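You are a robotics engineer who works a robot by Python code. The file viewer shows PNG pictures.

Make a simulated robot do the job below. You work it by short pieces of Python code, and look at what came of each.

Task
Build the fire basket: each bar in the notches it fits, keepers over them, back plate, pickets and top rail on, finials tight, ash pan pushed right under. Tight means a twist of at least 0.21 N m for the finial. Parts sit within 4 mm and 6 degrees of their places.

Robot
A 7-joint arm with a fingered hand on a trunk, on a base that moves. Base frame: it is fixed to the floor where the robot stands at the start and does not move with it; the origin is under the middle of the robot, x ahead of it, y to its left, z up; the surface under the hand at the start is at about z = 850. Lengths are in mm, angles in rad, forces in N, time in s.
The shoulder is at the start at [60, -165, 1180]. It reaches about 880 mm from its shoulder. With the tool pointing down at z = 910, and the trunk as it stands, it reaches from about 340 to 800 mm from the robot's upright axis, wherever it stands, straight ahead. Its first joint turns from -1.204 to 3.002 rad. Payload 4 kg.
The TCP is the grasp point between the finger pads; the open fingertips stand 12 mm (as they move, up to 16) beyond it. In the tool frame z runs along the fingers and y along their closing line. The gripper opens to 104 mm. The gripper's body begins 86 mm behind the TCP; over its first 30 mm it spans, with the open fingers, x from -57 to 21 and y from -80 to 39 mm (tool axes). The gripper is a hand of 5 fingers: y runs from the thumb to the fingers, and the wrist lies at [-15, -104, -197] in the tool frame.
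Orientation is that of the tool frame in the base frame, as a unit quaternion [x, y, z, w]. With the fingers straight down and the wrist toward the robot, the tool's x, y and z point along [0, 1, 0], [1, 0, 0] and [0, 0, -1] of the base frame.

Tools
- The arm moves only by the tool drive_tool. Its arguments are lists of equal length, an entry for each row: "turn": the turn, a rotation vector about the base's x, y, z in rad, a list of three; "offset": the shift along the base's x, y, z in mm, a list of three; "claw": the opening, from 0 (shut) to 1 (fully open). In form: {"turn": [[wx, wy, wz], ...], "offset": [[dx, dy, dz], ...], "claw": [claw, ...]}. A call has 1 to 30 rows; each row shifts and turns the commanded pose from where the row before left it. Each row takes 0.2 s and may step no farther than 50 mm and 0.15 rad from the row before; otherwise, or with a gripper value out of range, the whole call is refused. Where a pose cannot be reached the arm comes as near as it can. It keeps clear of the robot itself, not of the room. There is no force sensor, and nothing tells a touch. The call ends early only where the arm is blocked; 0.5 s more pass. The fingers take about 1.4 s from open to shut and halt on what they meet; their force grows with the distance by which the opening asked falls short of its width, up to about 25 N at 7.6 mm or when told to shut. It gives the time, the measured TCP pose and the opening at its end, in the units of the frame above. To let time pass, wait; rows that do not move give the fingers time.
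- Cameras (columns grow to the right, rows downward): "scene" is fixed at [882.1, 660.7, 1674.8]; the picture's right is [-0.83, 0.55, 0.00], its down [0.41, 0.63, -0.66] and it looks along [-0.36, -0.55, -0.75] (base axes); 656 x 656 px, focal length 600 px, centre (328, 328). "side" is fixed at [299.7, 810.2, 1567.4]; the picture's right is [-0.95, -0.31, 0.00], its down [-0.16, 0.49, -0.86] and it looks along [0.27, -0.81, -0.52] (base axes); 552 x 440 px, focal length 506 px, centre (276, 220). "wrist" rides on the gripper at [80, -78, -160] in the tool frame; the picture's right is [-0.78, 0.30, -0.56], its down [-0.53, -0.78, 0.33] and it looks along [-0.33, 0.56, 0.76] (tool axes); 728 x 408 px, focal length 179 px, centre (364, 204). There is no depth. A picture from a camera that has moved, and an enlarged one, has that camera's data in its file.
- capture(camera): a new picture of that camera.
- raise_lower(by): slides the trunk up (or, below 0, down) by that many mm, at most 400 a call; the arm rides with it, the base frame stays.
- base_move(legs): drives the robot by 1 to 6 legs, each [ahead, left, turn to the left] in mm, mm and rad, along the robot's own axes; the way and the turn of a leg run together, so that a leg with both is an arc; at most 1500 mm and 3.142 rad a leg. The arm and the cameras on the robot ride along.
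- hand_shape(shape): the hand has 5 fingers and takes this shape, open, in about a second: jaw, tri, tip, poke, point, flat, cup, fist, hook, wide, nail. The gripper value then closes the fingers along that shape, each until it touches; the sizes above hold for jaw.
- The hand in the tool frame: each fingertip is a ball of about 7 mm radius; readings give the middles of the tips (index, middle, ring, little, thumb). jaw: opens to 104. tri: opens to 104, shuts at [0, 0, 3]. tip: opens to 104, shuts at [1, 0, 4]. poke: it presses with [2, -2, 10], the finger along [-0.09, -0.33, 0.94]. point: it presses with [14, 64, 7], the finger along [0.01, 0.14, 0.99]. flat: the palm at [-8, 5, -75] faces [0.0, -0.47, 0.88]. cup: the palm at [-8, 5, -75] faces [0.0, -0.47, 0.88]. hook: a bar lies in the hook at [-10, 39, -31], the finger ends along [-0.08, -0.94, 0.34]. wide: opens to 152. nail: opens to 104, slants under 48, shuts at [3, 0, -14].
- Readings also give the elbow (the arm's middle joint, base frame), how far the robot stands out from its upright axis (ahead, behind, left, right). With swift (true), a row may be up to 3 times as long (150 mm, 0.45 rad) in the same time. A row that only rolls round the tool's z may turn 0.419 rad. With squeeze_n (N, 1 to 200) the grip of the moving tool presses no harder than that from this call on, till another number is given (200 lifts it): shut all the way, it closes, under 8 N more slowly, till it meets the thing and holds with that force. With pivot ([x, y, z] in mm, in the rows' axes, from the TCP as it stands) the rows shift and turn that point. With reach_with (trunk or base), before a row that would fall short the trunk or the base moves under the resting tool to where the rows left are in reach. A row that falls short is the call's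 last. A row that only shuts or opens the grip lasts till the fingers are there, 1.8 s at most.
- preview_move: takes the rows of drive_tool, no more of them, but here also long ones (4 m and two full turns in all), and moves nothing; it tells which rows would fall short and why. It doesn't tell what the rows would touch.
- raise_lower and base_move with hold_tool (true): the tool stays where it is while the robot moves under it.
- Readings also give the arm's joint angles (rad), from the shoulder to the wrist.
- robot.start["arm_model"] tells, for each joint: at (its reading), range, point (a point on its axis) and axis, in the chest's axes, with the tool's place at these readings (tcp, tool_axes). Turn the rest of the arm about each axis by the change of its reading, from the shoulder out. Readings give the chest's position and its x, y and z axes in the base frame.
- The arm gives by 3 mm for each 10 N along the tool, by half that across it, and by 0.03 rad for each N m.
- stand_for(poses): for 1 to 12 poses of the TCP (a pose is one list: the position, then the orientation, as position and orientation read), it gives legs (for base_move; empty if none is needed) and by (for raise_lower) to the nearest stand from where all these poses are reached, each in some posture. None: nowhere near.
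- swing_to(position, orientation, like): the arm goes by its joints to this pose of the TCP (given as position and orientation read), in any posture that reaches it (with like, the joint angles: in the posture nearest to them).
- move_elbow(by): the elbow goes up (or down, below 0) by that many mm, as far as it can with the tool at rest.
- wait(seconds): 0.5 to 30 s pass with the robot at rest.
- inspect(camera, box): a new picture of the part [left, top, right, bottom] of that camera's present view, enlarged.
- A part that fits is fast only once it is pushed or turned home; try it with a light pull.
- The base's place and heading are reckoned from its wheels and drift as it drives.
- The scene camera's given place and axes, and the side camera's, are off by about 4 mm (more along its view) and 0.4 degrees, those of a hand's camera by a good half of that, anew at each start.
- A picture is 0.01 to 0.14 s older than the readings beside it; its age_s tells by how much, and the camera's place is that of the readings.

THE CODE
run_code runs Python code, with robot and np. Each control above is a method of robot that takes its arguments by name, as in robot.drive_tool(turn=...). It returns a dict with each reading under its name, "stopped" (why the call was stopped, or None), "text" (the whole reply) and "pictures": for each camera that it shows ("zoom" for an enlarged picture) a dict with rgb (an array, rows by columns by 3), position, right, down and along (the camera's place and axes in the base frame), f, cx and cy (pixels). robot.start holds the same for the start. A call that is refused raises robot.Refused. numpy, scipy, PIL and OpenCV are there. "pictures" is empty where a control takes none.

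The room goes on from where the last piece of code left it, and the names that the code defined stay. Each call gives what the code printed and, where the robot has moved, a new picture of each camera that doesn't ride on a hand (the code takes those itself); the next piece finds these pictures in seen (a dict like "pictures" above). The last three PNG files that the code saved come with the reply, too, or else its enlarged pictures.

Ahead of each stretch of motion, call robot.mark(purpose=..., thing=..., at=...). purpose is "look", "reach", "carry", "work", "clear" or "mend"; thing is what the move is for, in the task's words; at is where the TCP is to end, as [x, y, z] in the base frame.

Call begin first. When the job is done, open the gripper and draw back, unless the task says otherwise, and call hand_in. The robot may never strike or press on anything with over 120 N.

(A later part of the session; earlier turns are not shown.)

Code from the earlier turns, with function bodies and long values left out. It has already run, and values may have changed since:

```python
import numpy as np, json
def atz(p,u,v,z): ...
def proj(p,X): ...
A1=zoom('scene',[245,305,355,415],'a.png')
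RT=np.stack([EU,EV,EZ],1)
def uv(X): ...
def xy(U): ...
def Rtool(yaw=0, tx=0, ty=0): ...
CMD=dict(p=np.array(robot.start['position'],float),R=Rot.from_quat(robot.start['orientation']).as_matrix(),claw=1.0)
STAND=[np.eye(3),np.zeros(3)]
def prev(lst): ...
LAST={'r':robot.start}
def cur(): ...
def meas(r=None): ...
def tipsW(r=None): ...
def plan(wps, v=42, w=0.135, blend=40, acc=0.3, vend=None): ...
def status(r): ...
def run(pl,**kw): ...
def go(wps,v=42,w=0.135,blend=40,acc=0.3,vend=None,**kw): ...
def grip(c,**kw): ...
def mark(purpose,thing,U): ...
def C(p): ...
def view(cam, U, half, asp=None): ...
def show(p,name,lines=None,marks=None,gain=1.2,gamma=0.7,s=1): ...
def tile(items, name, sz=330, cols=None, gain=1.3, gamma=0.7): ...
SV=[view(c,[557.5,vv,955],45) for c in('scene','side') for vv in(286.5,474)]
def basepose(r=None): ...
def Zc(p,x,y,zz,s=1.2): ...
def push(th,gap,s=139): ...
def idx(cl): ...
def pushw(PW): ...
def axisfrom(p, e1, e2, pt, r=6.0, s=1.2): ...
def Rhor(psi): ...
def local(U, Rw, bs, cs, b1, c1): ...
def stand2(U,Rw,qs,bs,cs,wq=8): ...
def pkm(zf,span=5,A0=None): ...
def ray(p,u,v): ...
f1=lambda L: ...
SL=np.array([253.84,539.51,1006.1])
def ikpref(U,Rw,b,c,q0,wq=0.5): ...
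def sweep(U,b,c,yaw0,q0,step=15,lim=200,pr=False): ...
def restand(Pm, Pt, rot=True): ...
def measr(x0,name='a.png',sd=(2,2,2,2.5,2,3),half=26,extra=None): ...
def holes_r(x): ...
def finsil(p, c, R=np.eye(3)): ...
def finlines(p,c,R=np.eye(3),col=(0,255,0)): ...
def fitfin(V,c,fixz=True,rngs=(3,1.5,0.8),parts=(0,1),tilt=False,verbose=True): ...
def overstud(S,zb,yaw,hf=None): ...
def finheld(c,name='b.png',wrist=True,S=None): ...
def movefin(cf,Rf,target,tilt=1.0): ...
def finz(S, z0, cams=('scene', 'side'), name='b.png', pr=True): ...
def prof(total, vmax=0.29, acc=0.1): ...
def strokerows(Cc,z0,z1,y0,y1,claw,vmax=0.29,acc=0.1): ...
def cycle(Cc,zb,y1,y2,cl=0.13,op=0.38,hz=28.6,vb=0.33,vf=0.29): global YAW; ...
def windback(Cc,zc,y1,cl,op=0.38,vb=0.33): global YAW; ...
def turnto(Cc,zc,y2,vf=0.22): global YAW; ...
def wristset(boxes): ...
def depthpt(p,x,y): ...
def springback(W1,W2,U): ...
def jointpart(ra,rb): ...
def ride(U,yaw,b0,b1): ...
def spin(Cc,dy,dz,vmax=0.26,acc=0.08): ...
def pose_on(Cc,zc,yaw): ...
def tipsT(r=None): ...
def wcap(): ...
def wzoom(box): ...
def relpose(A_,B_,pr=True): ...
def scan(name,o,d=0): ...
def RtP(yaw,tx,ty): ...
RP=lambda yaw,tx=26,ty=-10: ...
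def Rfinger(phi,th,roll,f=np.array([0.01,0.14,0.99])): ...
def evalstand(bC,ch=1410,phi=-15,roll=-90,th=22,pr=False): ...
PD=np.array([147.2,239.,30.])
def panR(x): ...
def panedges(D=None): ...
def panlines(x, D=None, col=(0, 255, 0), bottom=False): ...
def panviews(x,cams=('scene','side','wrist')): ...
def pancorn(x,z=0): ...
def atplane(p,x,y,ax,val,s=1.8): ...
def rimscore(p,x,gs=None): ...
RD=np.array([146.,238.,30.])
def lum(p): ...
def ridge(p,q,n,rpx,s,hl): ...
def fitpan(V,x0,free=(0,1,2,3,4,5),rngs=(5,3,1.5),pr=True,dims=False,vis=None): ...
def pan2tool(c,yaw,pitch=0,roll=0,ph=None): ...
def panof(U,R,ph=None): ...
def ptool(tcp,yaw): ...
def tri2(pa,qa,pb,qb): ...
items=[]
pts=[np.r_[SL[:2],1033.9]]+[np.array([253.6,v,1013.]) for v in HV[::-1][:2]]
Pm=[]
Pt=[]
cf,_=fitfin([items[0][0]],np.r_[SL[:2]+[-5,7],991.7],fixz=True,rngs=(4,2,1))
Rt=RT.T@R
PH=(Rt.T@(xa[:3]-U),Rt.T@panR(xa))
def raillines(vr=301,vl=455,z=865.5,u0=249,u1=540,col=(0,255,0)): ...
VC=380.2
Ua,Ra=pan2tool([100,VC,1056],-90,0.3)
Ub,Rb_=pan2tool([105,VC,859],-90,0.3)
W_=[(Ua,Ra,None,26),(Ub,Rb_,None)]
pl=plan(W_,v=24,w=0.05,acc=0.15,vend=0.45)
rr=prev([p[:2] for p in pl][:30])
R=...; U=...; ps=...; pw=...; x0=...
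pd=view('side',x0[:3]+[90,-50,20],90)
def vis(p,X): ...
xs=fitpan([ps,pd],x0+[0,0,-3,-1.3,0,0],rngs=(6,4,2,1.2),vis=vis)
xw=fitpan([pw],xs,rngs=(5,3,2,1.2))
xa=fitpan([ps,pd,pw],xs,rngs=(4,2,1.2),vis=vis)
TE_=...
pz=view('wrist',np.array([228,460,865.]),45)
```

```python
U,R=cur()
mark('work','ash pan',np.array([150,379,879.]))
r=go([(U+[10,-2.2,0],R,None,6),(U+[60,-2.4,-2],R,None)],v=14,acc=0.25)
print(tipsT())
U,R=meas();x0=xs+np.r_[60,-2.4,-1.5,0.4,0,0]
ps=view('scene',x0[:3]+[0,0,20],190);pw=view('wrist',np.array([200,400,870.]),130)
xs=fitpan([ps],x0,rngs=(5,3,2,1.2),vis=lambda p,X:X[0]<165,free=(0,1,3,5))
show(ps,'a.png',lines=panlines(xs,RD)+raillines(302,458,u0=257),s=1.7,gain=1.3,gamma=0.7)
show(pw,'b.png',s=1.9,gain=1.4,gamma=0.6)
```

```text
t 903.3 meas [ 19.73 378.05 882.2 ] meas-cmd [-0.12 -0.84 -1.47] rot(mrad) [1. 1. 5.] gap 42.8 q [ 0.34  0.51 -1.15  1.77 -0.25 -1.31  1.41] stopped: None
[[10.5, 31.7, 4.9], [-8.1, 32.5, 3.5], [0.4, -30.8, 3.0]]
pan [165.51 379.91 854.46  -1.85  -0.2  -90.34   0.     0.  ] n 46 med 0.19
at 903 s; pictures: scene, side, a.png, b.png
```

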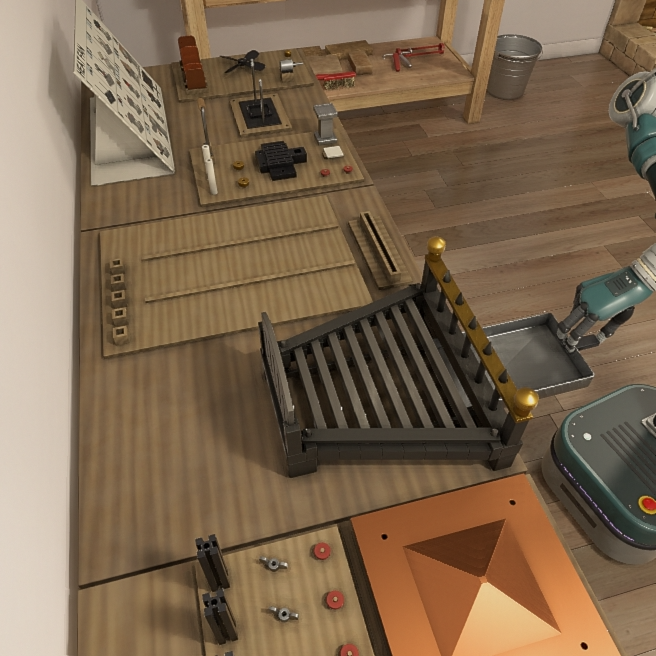

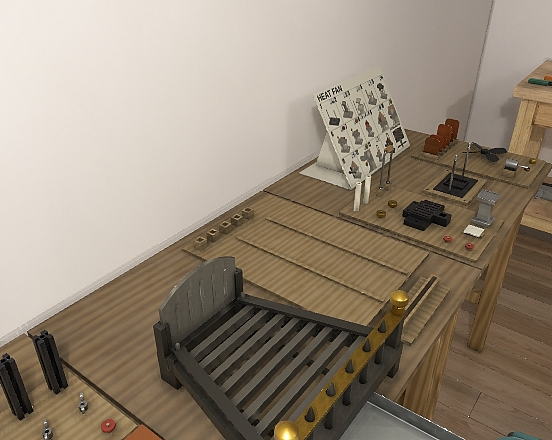

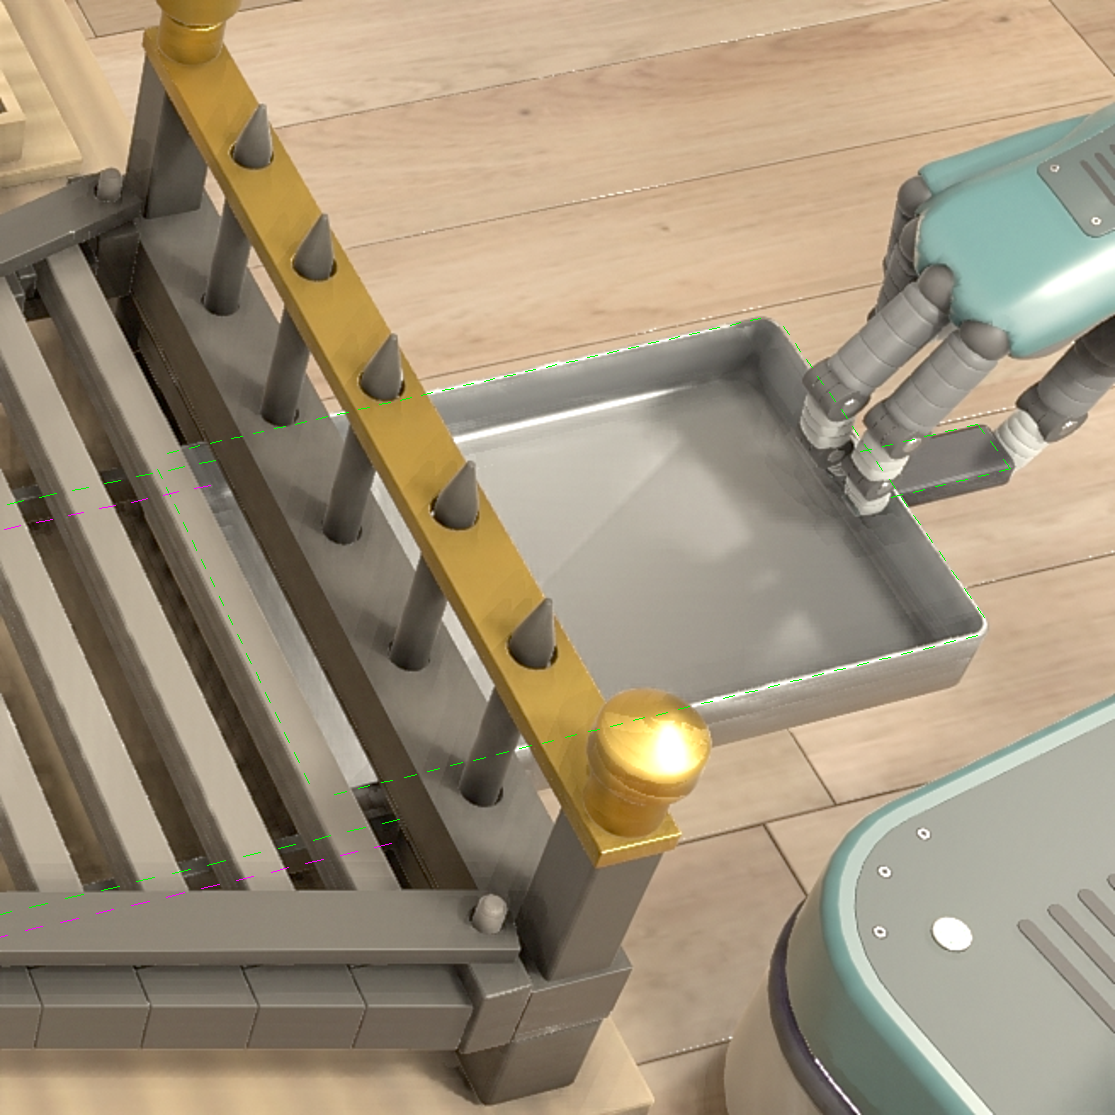

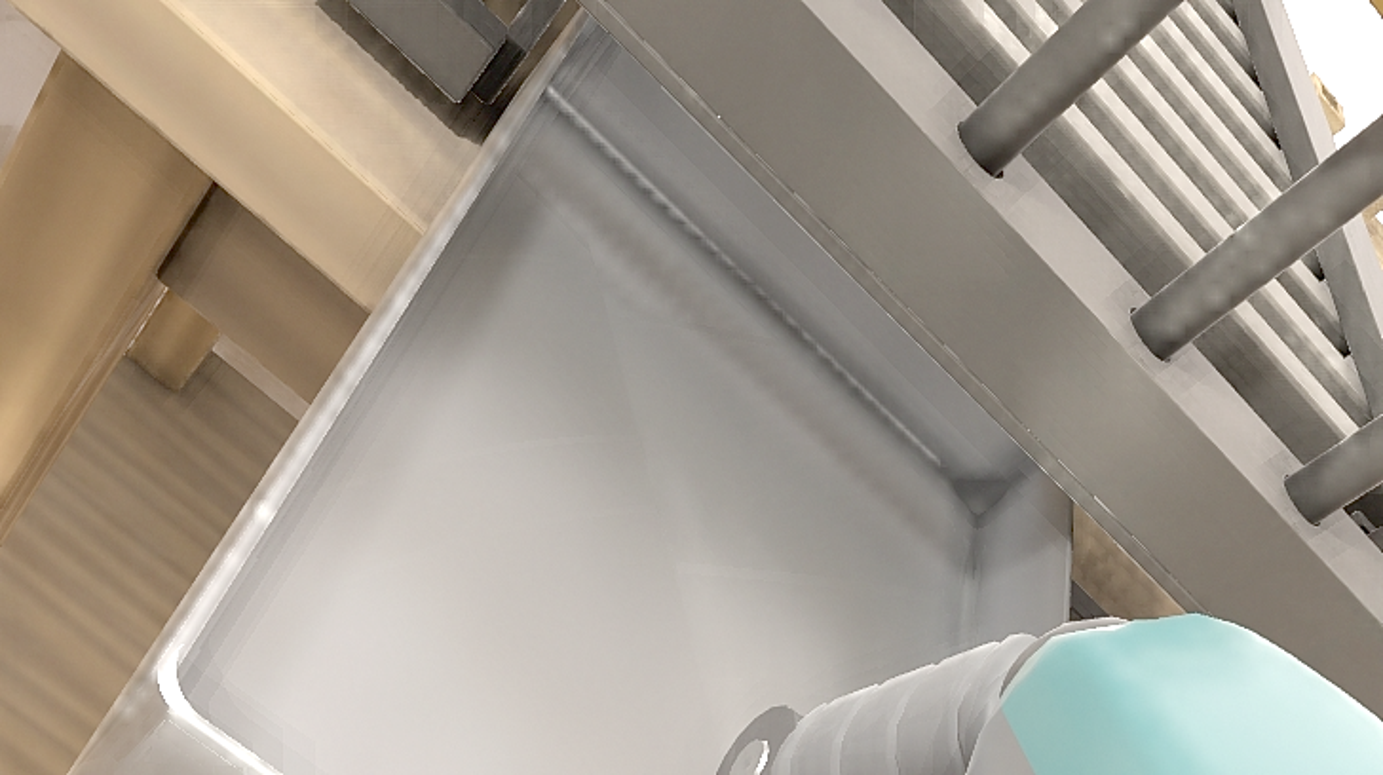

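```python
U,R=cur()
r=go([(U+[130,0.6,-3.6],R,None)],v=24,acc=0.25)
print(tipsW()[[0,1,4]],tipsT())
U,R=meas();x0=np.array([295.5,380,851.5,0,0,-90.])
ps=view('scene',np.array([250,380,880.]),170);pw=view('wrist',np.array([190,385,880.]),75)
show(ps,'a.png',lines=panlines(x0,RD),s=1.7,gain=1.3,gamma=0.7)
show(pw,'b.png',lines=panlines(x0,RD),s=1.9,gain=1.4,gamma=0.6)
```

```text
t 905.8 meas [150.31 380.2  878.5 ] meas-cmd [ 0.46  0.7  -1.57] rot(mrad) [ 2. -4.  5.] gap 44.1 q [ 0.55  0.41 -1.1   1.4  -0.08 -1.08  1.29] stopped: None
[[182.54 388.02 877.69]
 [182.75 371.05 878.84]
 [120.12 380.4  871.7 ]] [[7.9, 31.9, 4.5], [-9.1, 32.2, 4.0], [0.4, -30.8, 3.0]]
at 906 s; pictures: scene, side, a.png, b.png
```

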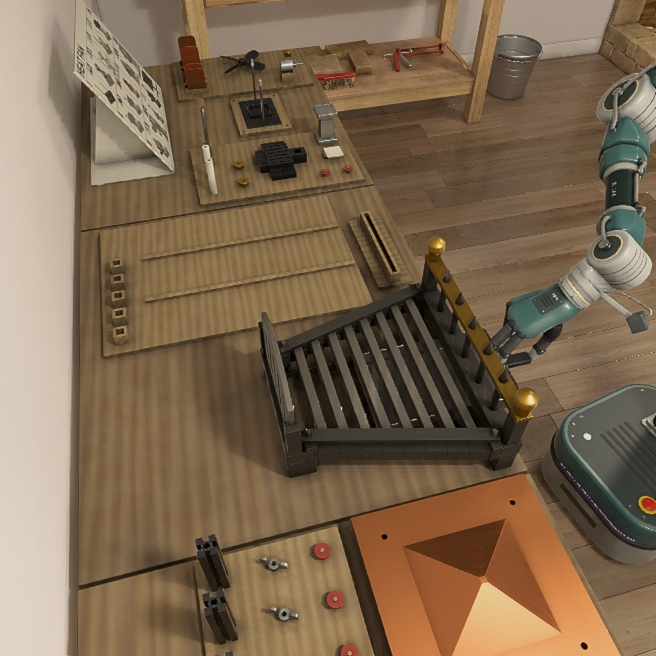

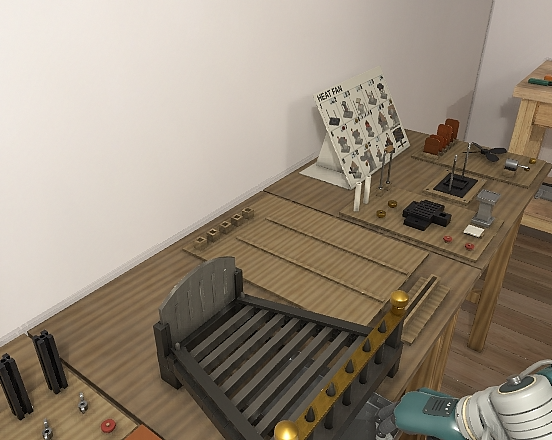

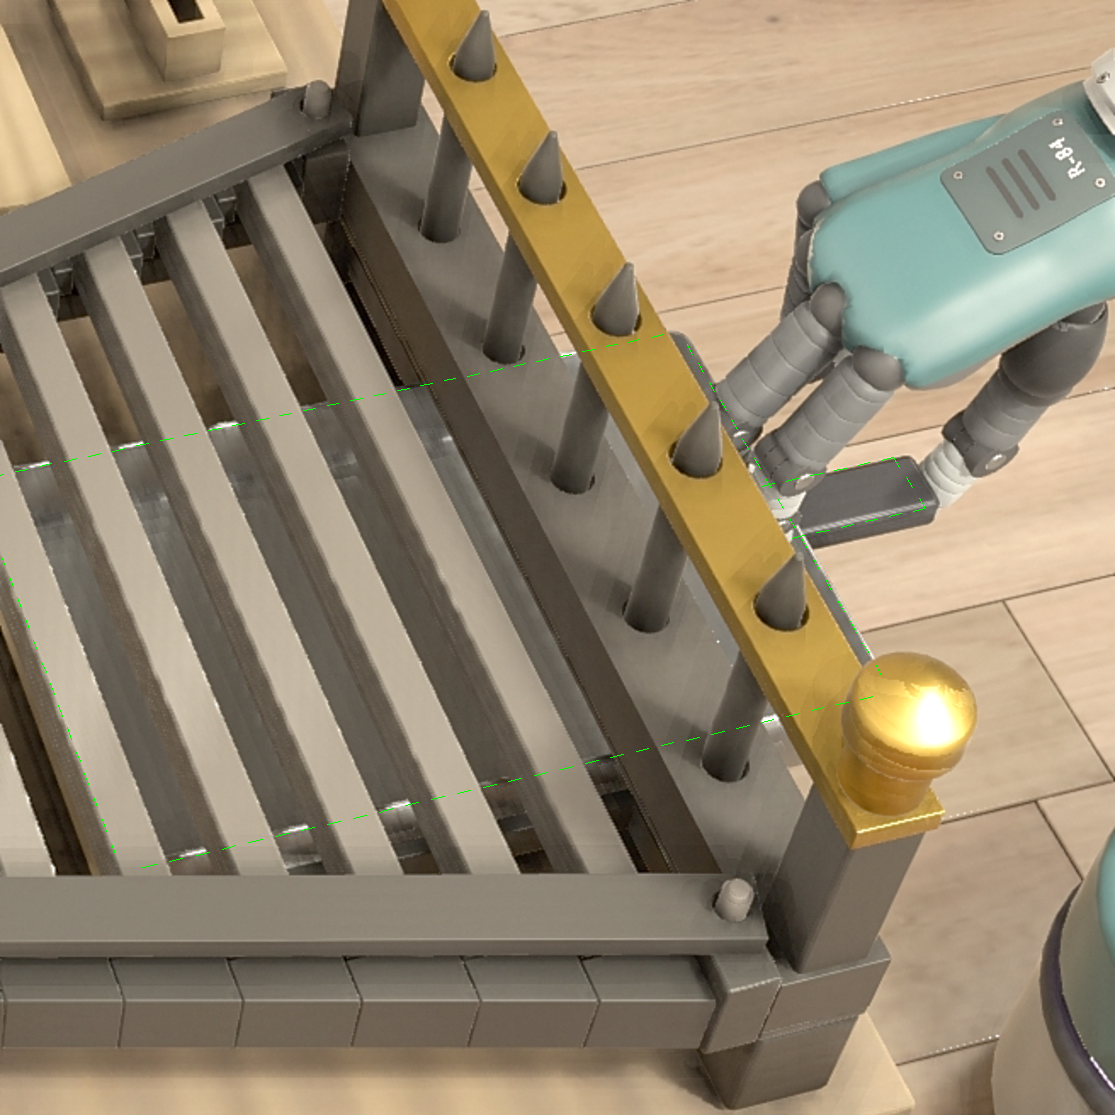

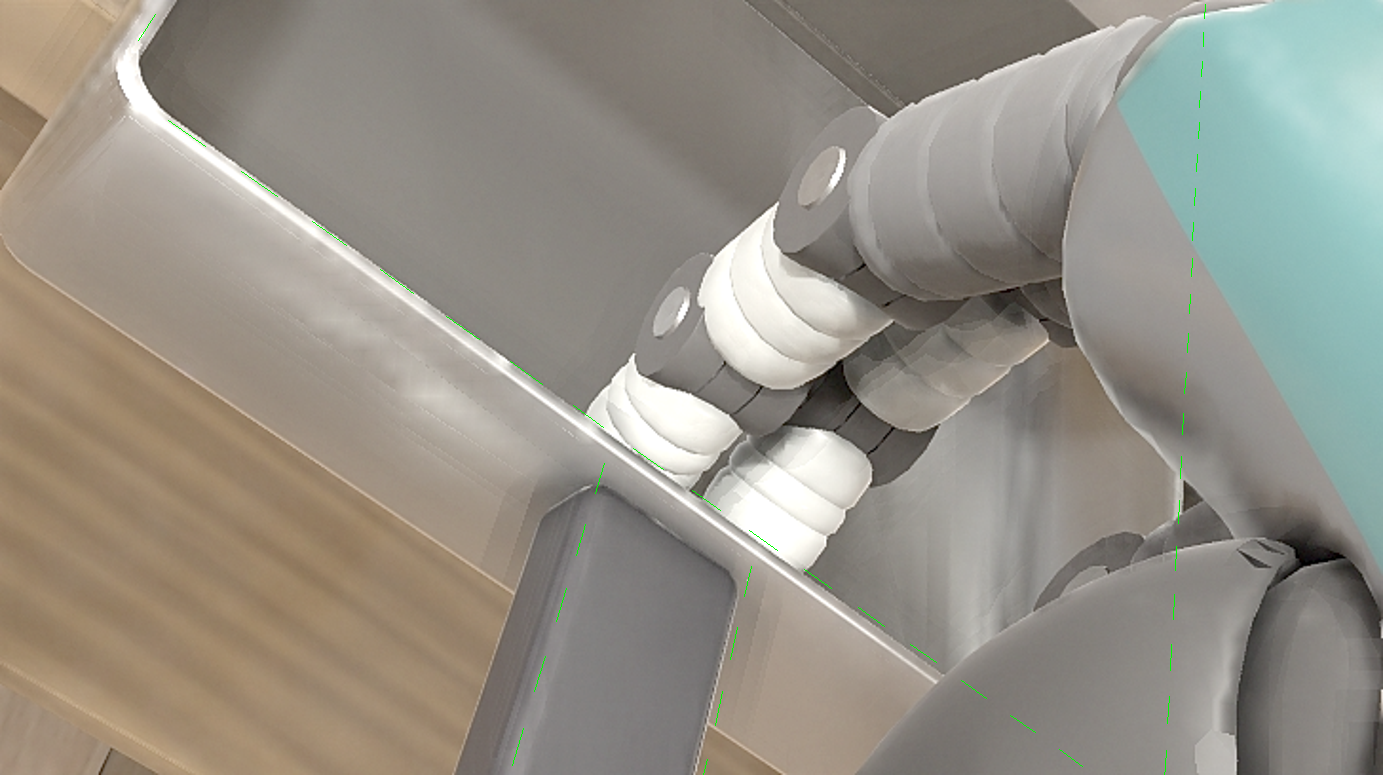

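```python
U,R=cur();Rf0=Rtool(0,0,0);Ue=np.array([-8,388,855.])
W_=[(U+[0,0,22],R,0.6,12),(np.array([40,386,897.]),Rf0,0.7,30),(Ue,Rf0,0.8)]
pl=plan(W_,v=38,w=0.1,acc=0.3,vend=0.5)
print(np.array([p[0] for p in pl]).round(0).tolist())
rr=prev([p[:2] for p in pl]+[(Ue+[150,0,0],Rf0)])
if 'every row is in reach' in rr['text']:
    mark('clear','ash pan',Ue)
    r=grip(0.58)
    r=go(W_,v=38,w=0.1,acc=0.3,vend=0.5)
    mark('reach','ash pan',Ue+[20,0,0])
    r=robot.hand_shape(shape='flat');LAST['r']=r;CMD['claw']=1.0;status(r);print(tipsW().round(1))
    U,R=meas();print(((tipsW()-U)@(RT.T@R)).round(1))
    ps=view('scene',np.array([130,380,880.]),150);pw=view('wrist',np.array([130,380,875.]),85)
    show(ps,'a.png',lines=panlines(x0,RD),s=1.5,gain=1.3,gamma=0.7)
    show(pw,'b.png',lines=panlines(x0,RD),s=1.9,gain=1.4,gamma=0.6)
```

```text
[[150.0, 379.0, 886.0], [144.0, 380.0, 901.0], [116.0, 382.0, 901.0], [80.0, 384.0, 899.0], [50.0, 385.0, 895.0], [27.0, 387.0, 884.0], [11.0, 387.0, 872.0], [1.0, 388.0, 863.0], [-6.0, 388.0, 857.0], [-8.0, 388.0, 855.0]]
every row is in reach
fingertips at the last pose, as now bent (base frame): [[294.0, 306.0, 850.0], [288.0, 290.0, 850.0], [249.0, 287.0, 919.0], [244.0, 276.0, 925.0], [233.0, 320.0, 851.0]]
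t 907.9 meas [150.25 380.39 878.6 ] meas-cmd [ 0.4   0.89 -1.47] rot(mrad) [ 2. -4.  5.] gap 63.3 q [ 0.56  0.41 -1.1   1.4  -0.08 -1.08  1.29] stopped: None
t 910.3 meas [ -7.32 386.56 853.  ] meas-cmd [ 0.68 -1.44 -2.  ] rot(mrad) [ 0. -3.  3.] gap 86.7 q [ 0.32  0.49 -1.16  1.73 -0.16 -1.27  1.42] stopped: None
t 911.2 meas [ -7.2  386.82 853.2 ] meas-cmd [ 0.8  -1.18 -1.8 ] rot(mrad) [ 0. -3.  3.] gap 96.0 q [ 0.32  0.49 -1.16  1.73 -0.16 -1.27  1.42] stopped: None
[[ 86.4 398.1 874.4]
 [ 97.6 376.2 870. ]
 [ 86.4 353.1 871.8]
 [ 60.2 331.4 880. ]
 [ 44.5 433.8 899.2]]
[[ 11.   93.7 -20.9]
 [-10.9 104.8 -16.5]
 [-34.   93.6 -18.4]
 [-55.6  67.3 -26.6]
 [ 46.9  52.  -45.8]]
at 911 s; pictures: scene, side, a.png, b.png
```

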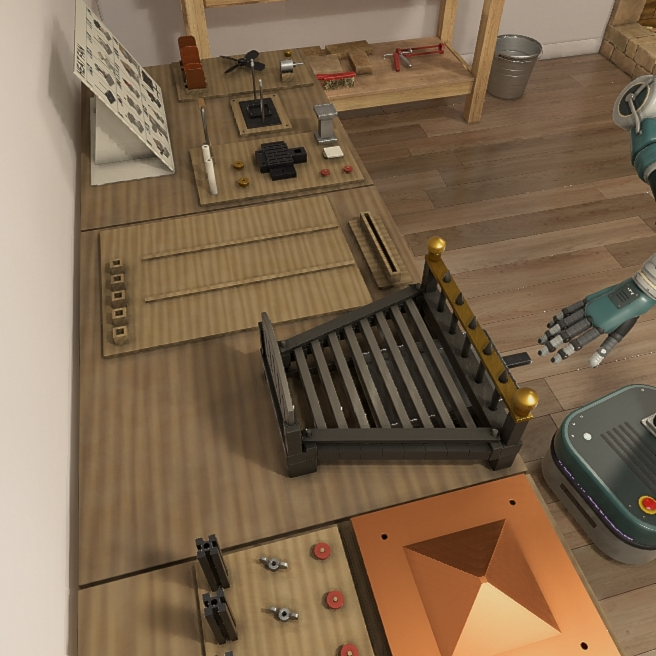

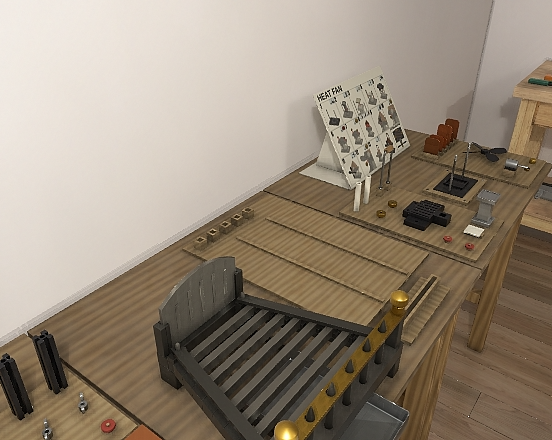

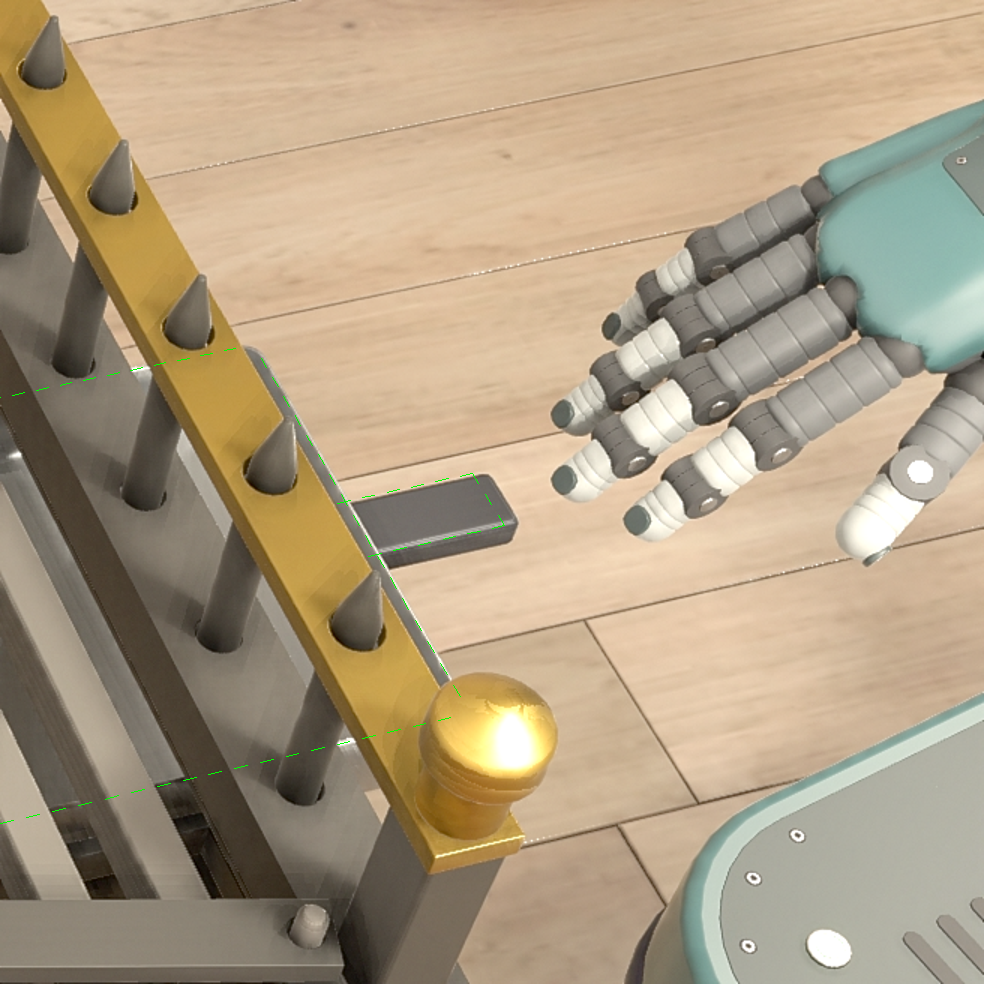

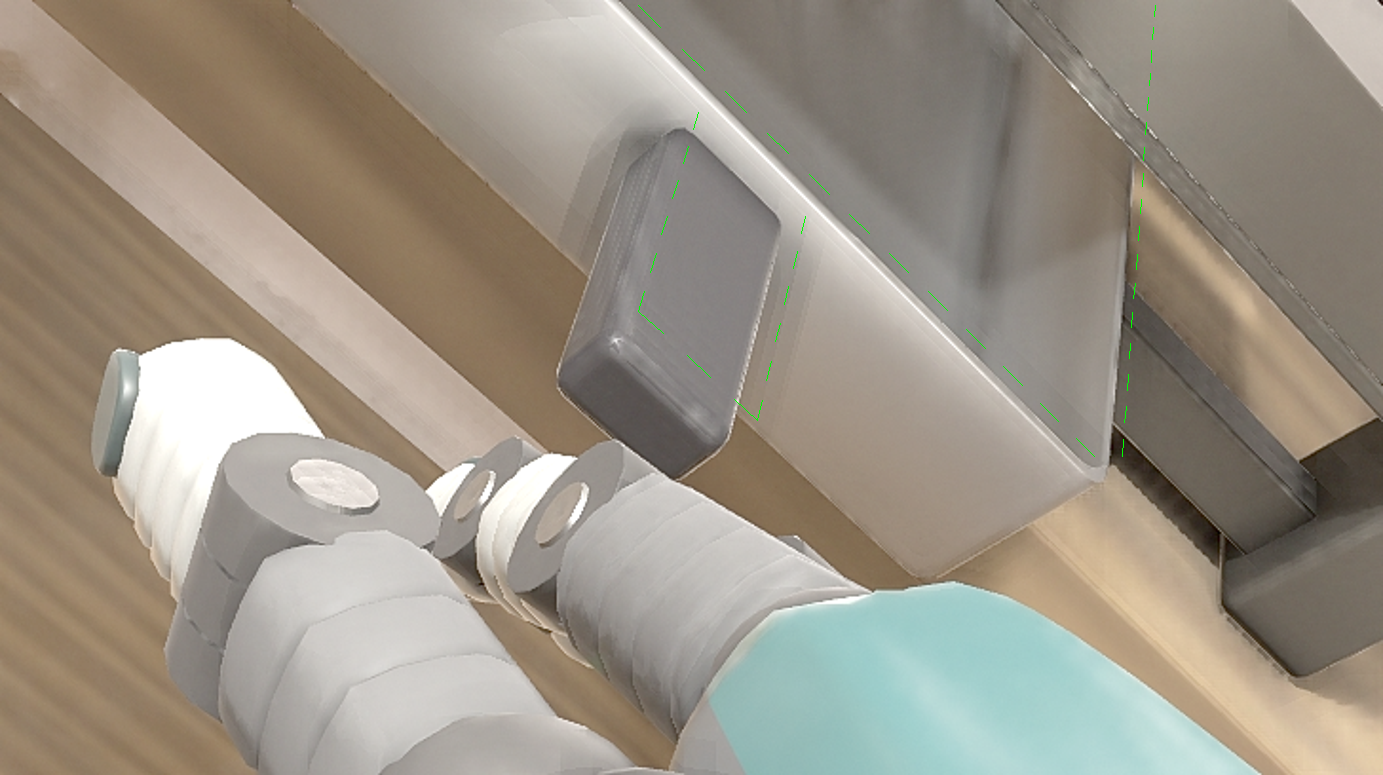

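```python
print('tip by scene',Zc(ps,579,481,870,1.5),'handle end corners',Zc(ps,490,476,876.5,1.5),Zc(ps,517,522,876.5,1.5))
U,R=cur();tp=tipsW()[1]
d=np.array([0,380.5-tp[1],871.0-tp[2]])
Uend=U+d+[238-tp[0],0,0]
mark('work','ash pan',Uend+[6,0,0])
r=go([(U+d+[14,0,0],R,None,7),(U+d+[30,0,0],R,None,10),(Uend,R,None)],v=20,acc=0.12,vend=0.9)
print(tipsW().round(1))
ps=view('scene',np.array([420,380,870.]),180);pd=view('side',np.array([400,380,870.]),190);pw=view('wrist',np.array([250,380,875.]),70)
x0=np.array([415,380,851.5,0,0,-90.])
show(ps,'a.png',lines=panlines(x0,RD)+raillines(302,458,u0=257,col=(0,255,255)),s=1.8,gain=1.8,gamma=0.6)
show(pd,'b.png',lines=panlines(x0,RD),s=2.2,gain=1.8,gamma=0.6)
show(pw,'c.png',lines=panlines(x0,RD),s=1.8,gain=1.5,gamma=0.6)
```

```text
tip by scene [ 96.7  375.98 870.  ] handle end corners [126.39 371.42 876.5 ] [126.95 389.84 876.5 ]
t 914.9 meas [131.   391.11 854.4 ] meas-cmd [-1.42 -1.19 -1.61] rot(mrad) [ 0. -3.  3.] gap 96.0 q [ 0.56  0.38 -1.09  1.33  0.06 -1.06  1.24] stopped: None
[[226.6 403.1 880.1]
 [238.7 381.3 877.9]
 [229.2 358.3 878.7]
 [206.7 336.1 891.9]
 [187.5 431.5 901.7]]
at 915 s; pictures: scene, side, a.png, b.png, c.png
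```

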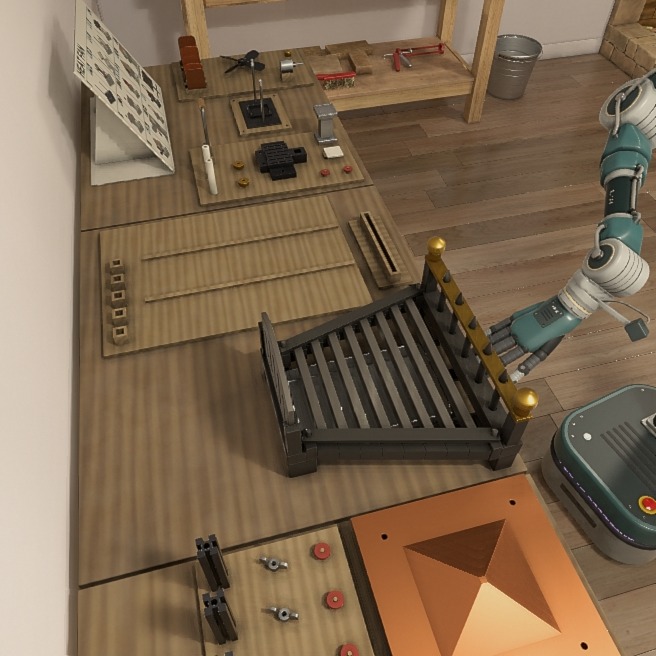

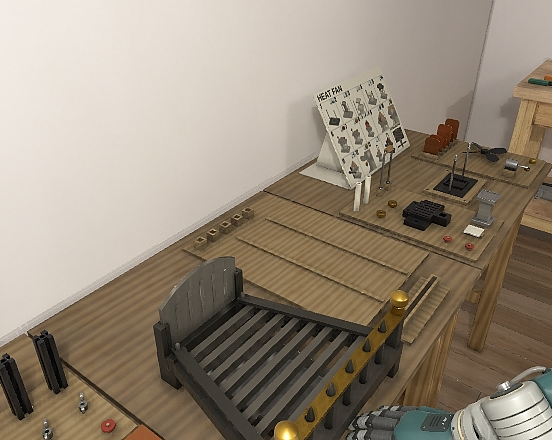

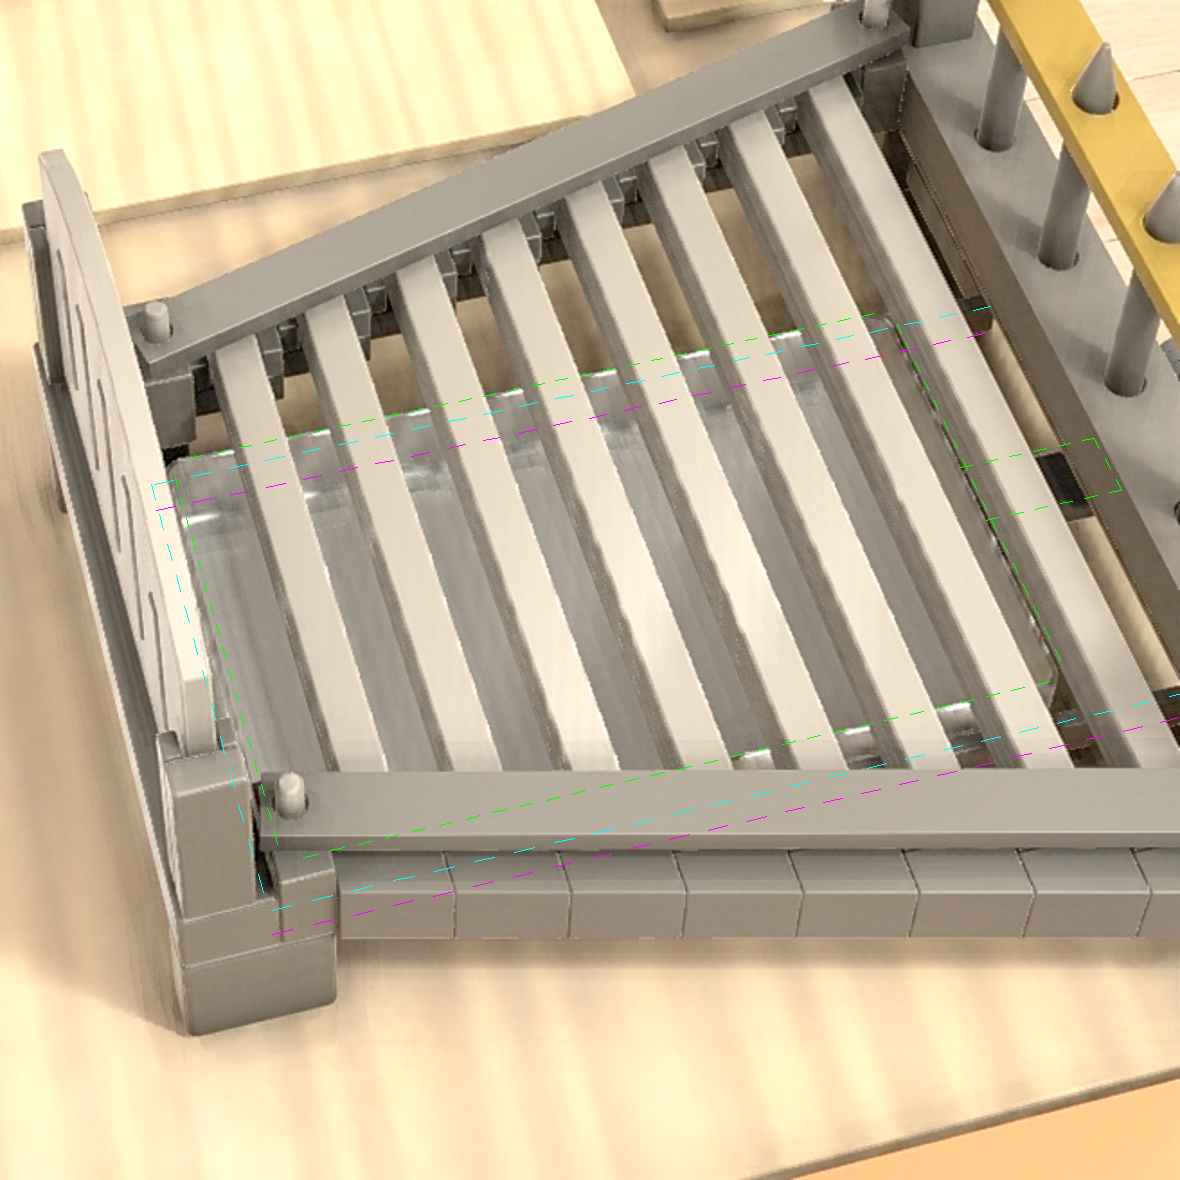

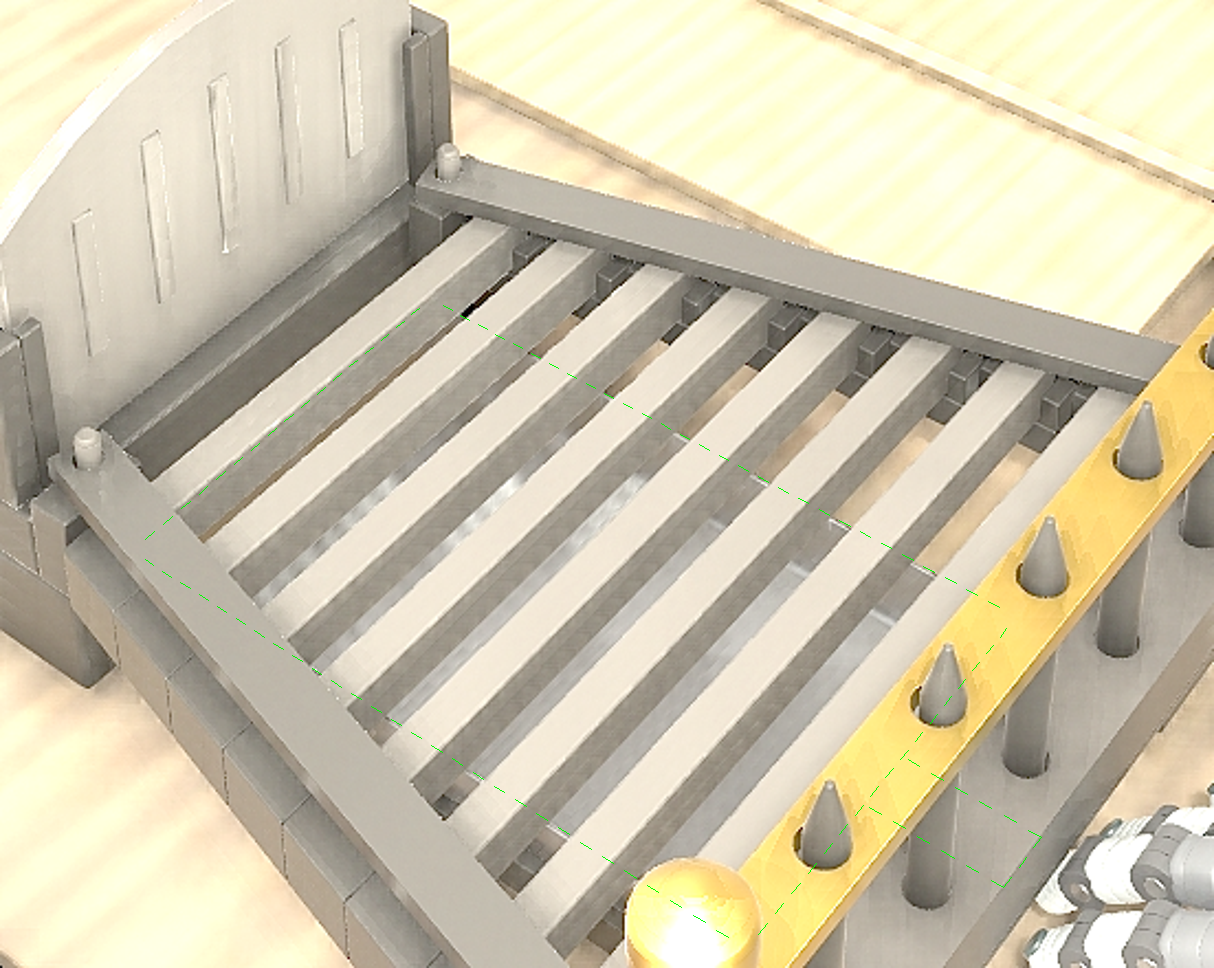

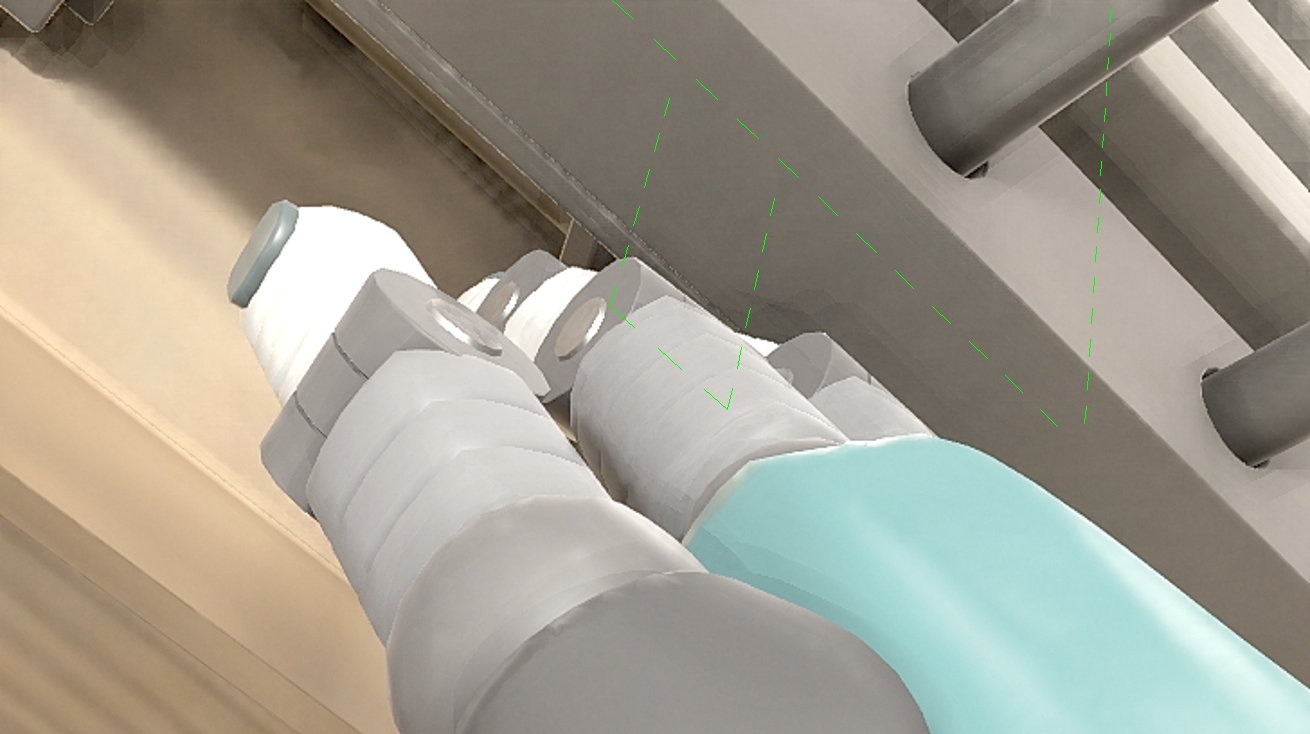

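```python
def stoplines(u=540):
    return [(xy([u,a,865.5]),xy([u,a+4,865.5]),(0,255,255)) for a in np.arange(296,462,8)]
pz=view('scene',np.array([535,330,870.]),45)
pf=view('scene',np.array([296,380,880.]),95)
xs=fitpan([ps],x0+[0.7,0.5,0,0,0,0],free=(0,1,5),rngs=(2.5,1.5,1))
L=panlines(xs,RD)+stoplines()
tile([(pz,np.array([535,330,870.]),45,L),(pf,np.array([296,380,880.]),90,L),(A1,np.array([535,330,870.]),45,stoplines()),(C(SV[1]) if 'raw' in SV[1] else SV[1],np.array([535,330,870.]),45,stoplines())],'a.png',sz=620,cols=2,gain=1.8,gamma=0.6)
```

```text
pan [414.66 381.39 851.5    0.     0.   -90.15   0.     0.  ] n 60 med 0.67
at 915 s; pictures: a.png
```

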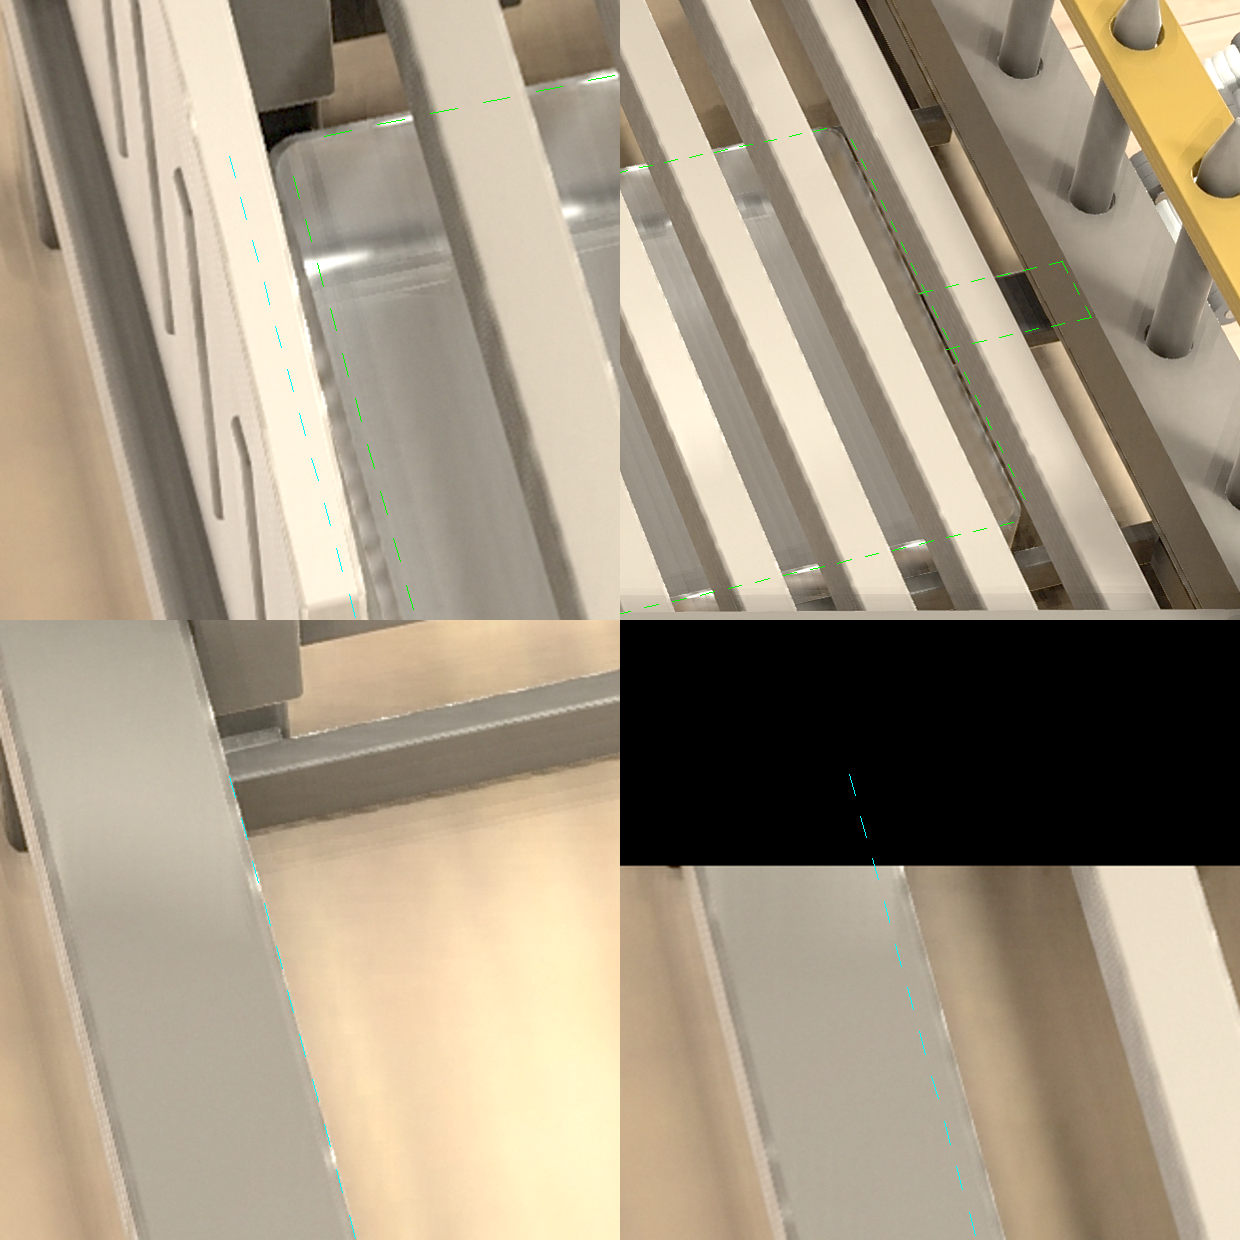

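```python
def frontcorner(p):
    return p
PF0=view('scene',np.array([300,335,881.]),35);PF1=view('scene',np.array([300,435,881.]),35)
U,R=cur()
r=go([(U+[0,0,-4.5],R,None,2),(U+[6,0,-6],R,None)],v=5)
r=robot.wait(seconds=0.5);LAST['r']=r;status(r);print(tipsW().round(1))
PG0=view('scene',np.array([300,335,881.]),35);PG1=view('scene',np.array([300,435,881.]),35)
def ulines(us,z=881.5): return [(xy([u,a,z]),xy([u,a+2,z]),(0,255,0)) for u in us for a in np.arange(310,452,8)]
L=ulines([297,302,307])
tile([(PF0,np.array([300,335,881.]),35,L),(PG0,np.array([300,335,881.]),35,L),(PF1,np.array([300,435,881.]),35,L),(PG1,np.array([300,435,881.]),35,L)],'a.png',sz=560,cols=2,gain=1.8,gamma=0.6)
```

```text
t 916.8 meas [136.87 389.78 848.8 ] meas-cmd [-1.54 -2.52 -1.21] rot(mrad) [-0.  0. -0.] gap 96.0 q [ 0.56  0.37 -1.09  1.29  0.06 -1.03  1.23] stopped: None
t 917.3 meas [135.87 391.44 847.9 ] meas-cmd [-2.55 -0.86 -2.11] rot(mrad) [-0.  0. -0.] gap 96.0 q [ 0.56  0.37 -1.09  1.29  0.06 -1.03  1.23] stopped: None
[[231.6 403.1 873.3]
 [239.7 381.3 865.6]
 [234.1 358.3 871.9]
 [211.6 336.2 885.2]
 [192.6 431.7 895. ]]
at 917 s; pictures: scene, side, a.png
```

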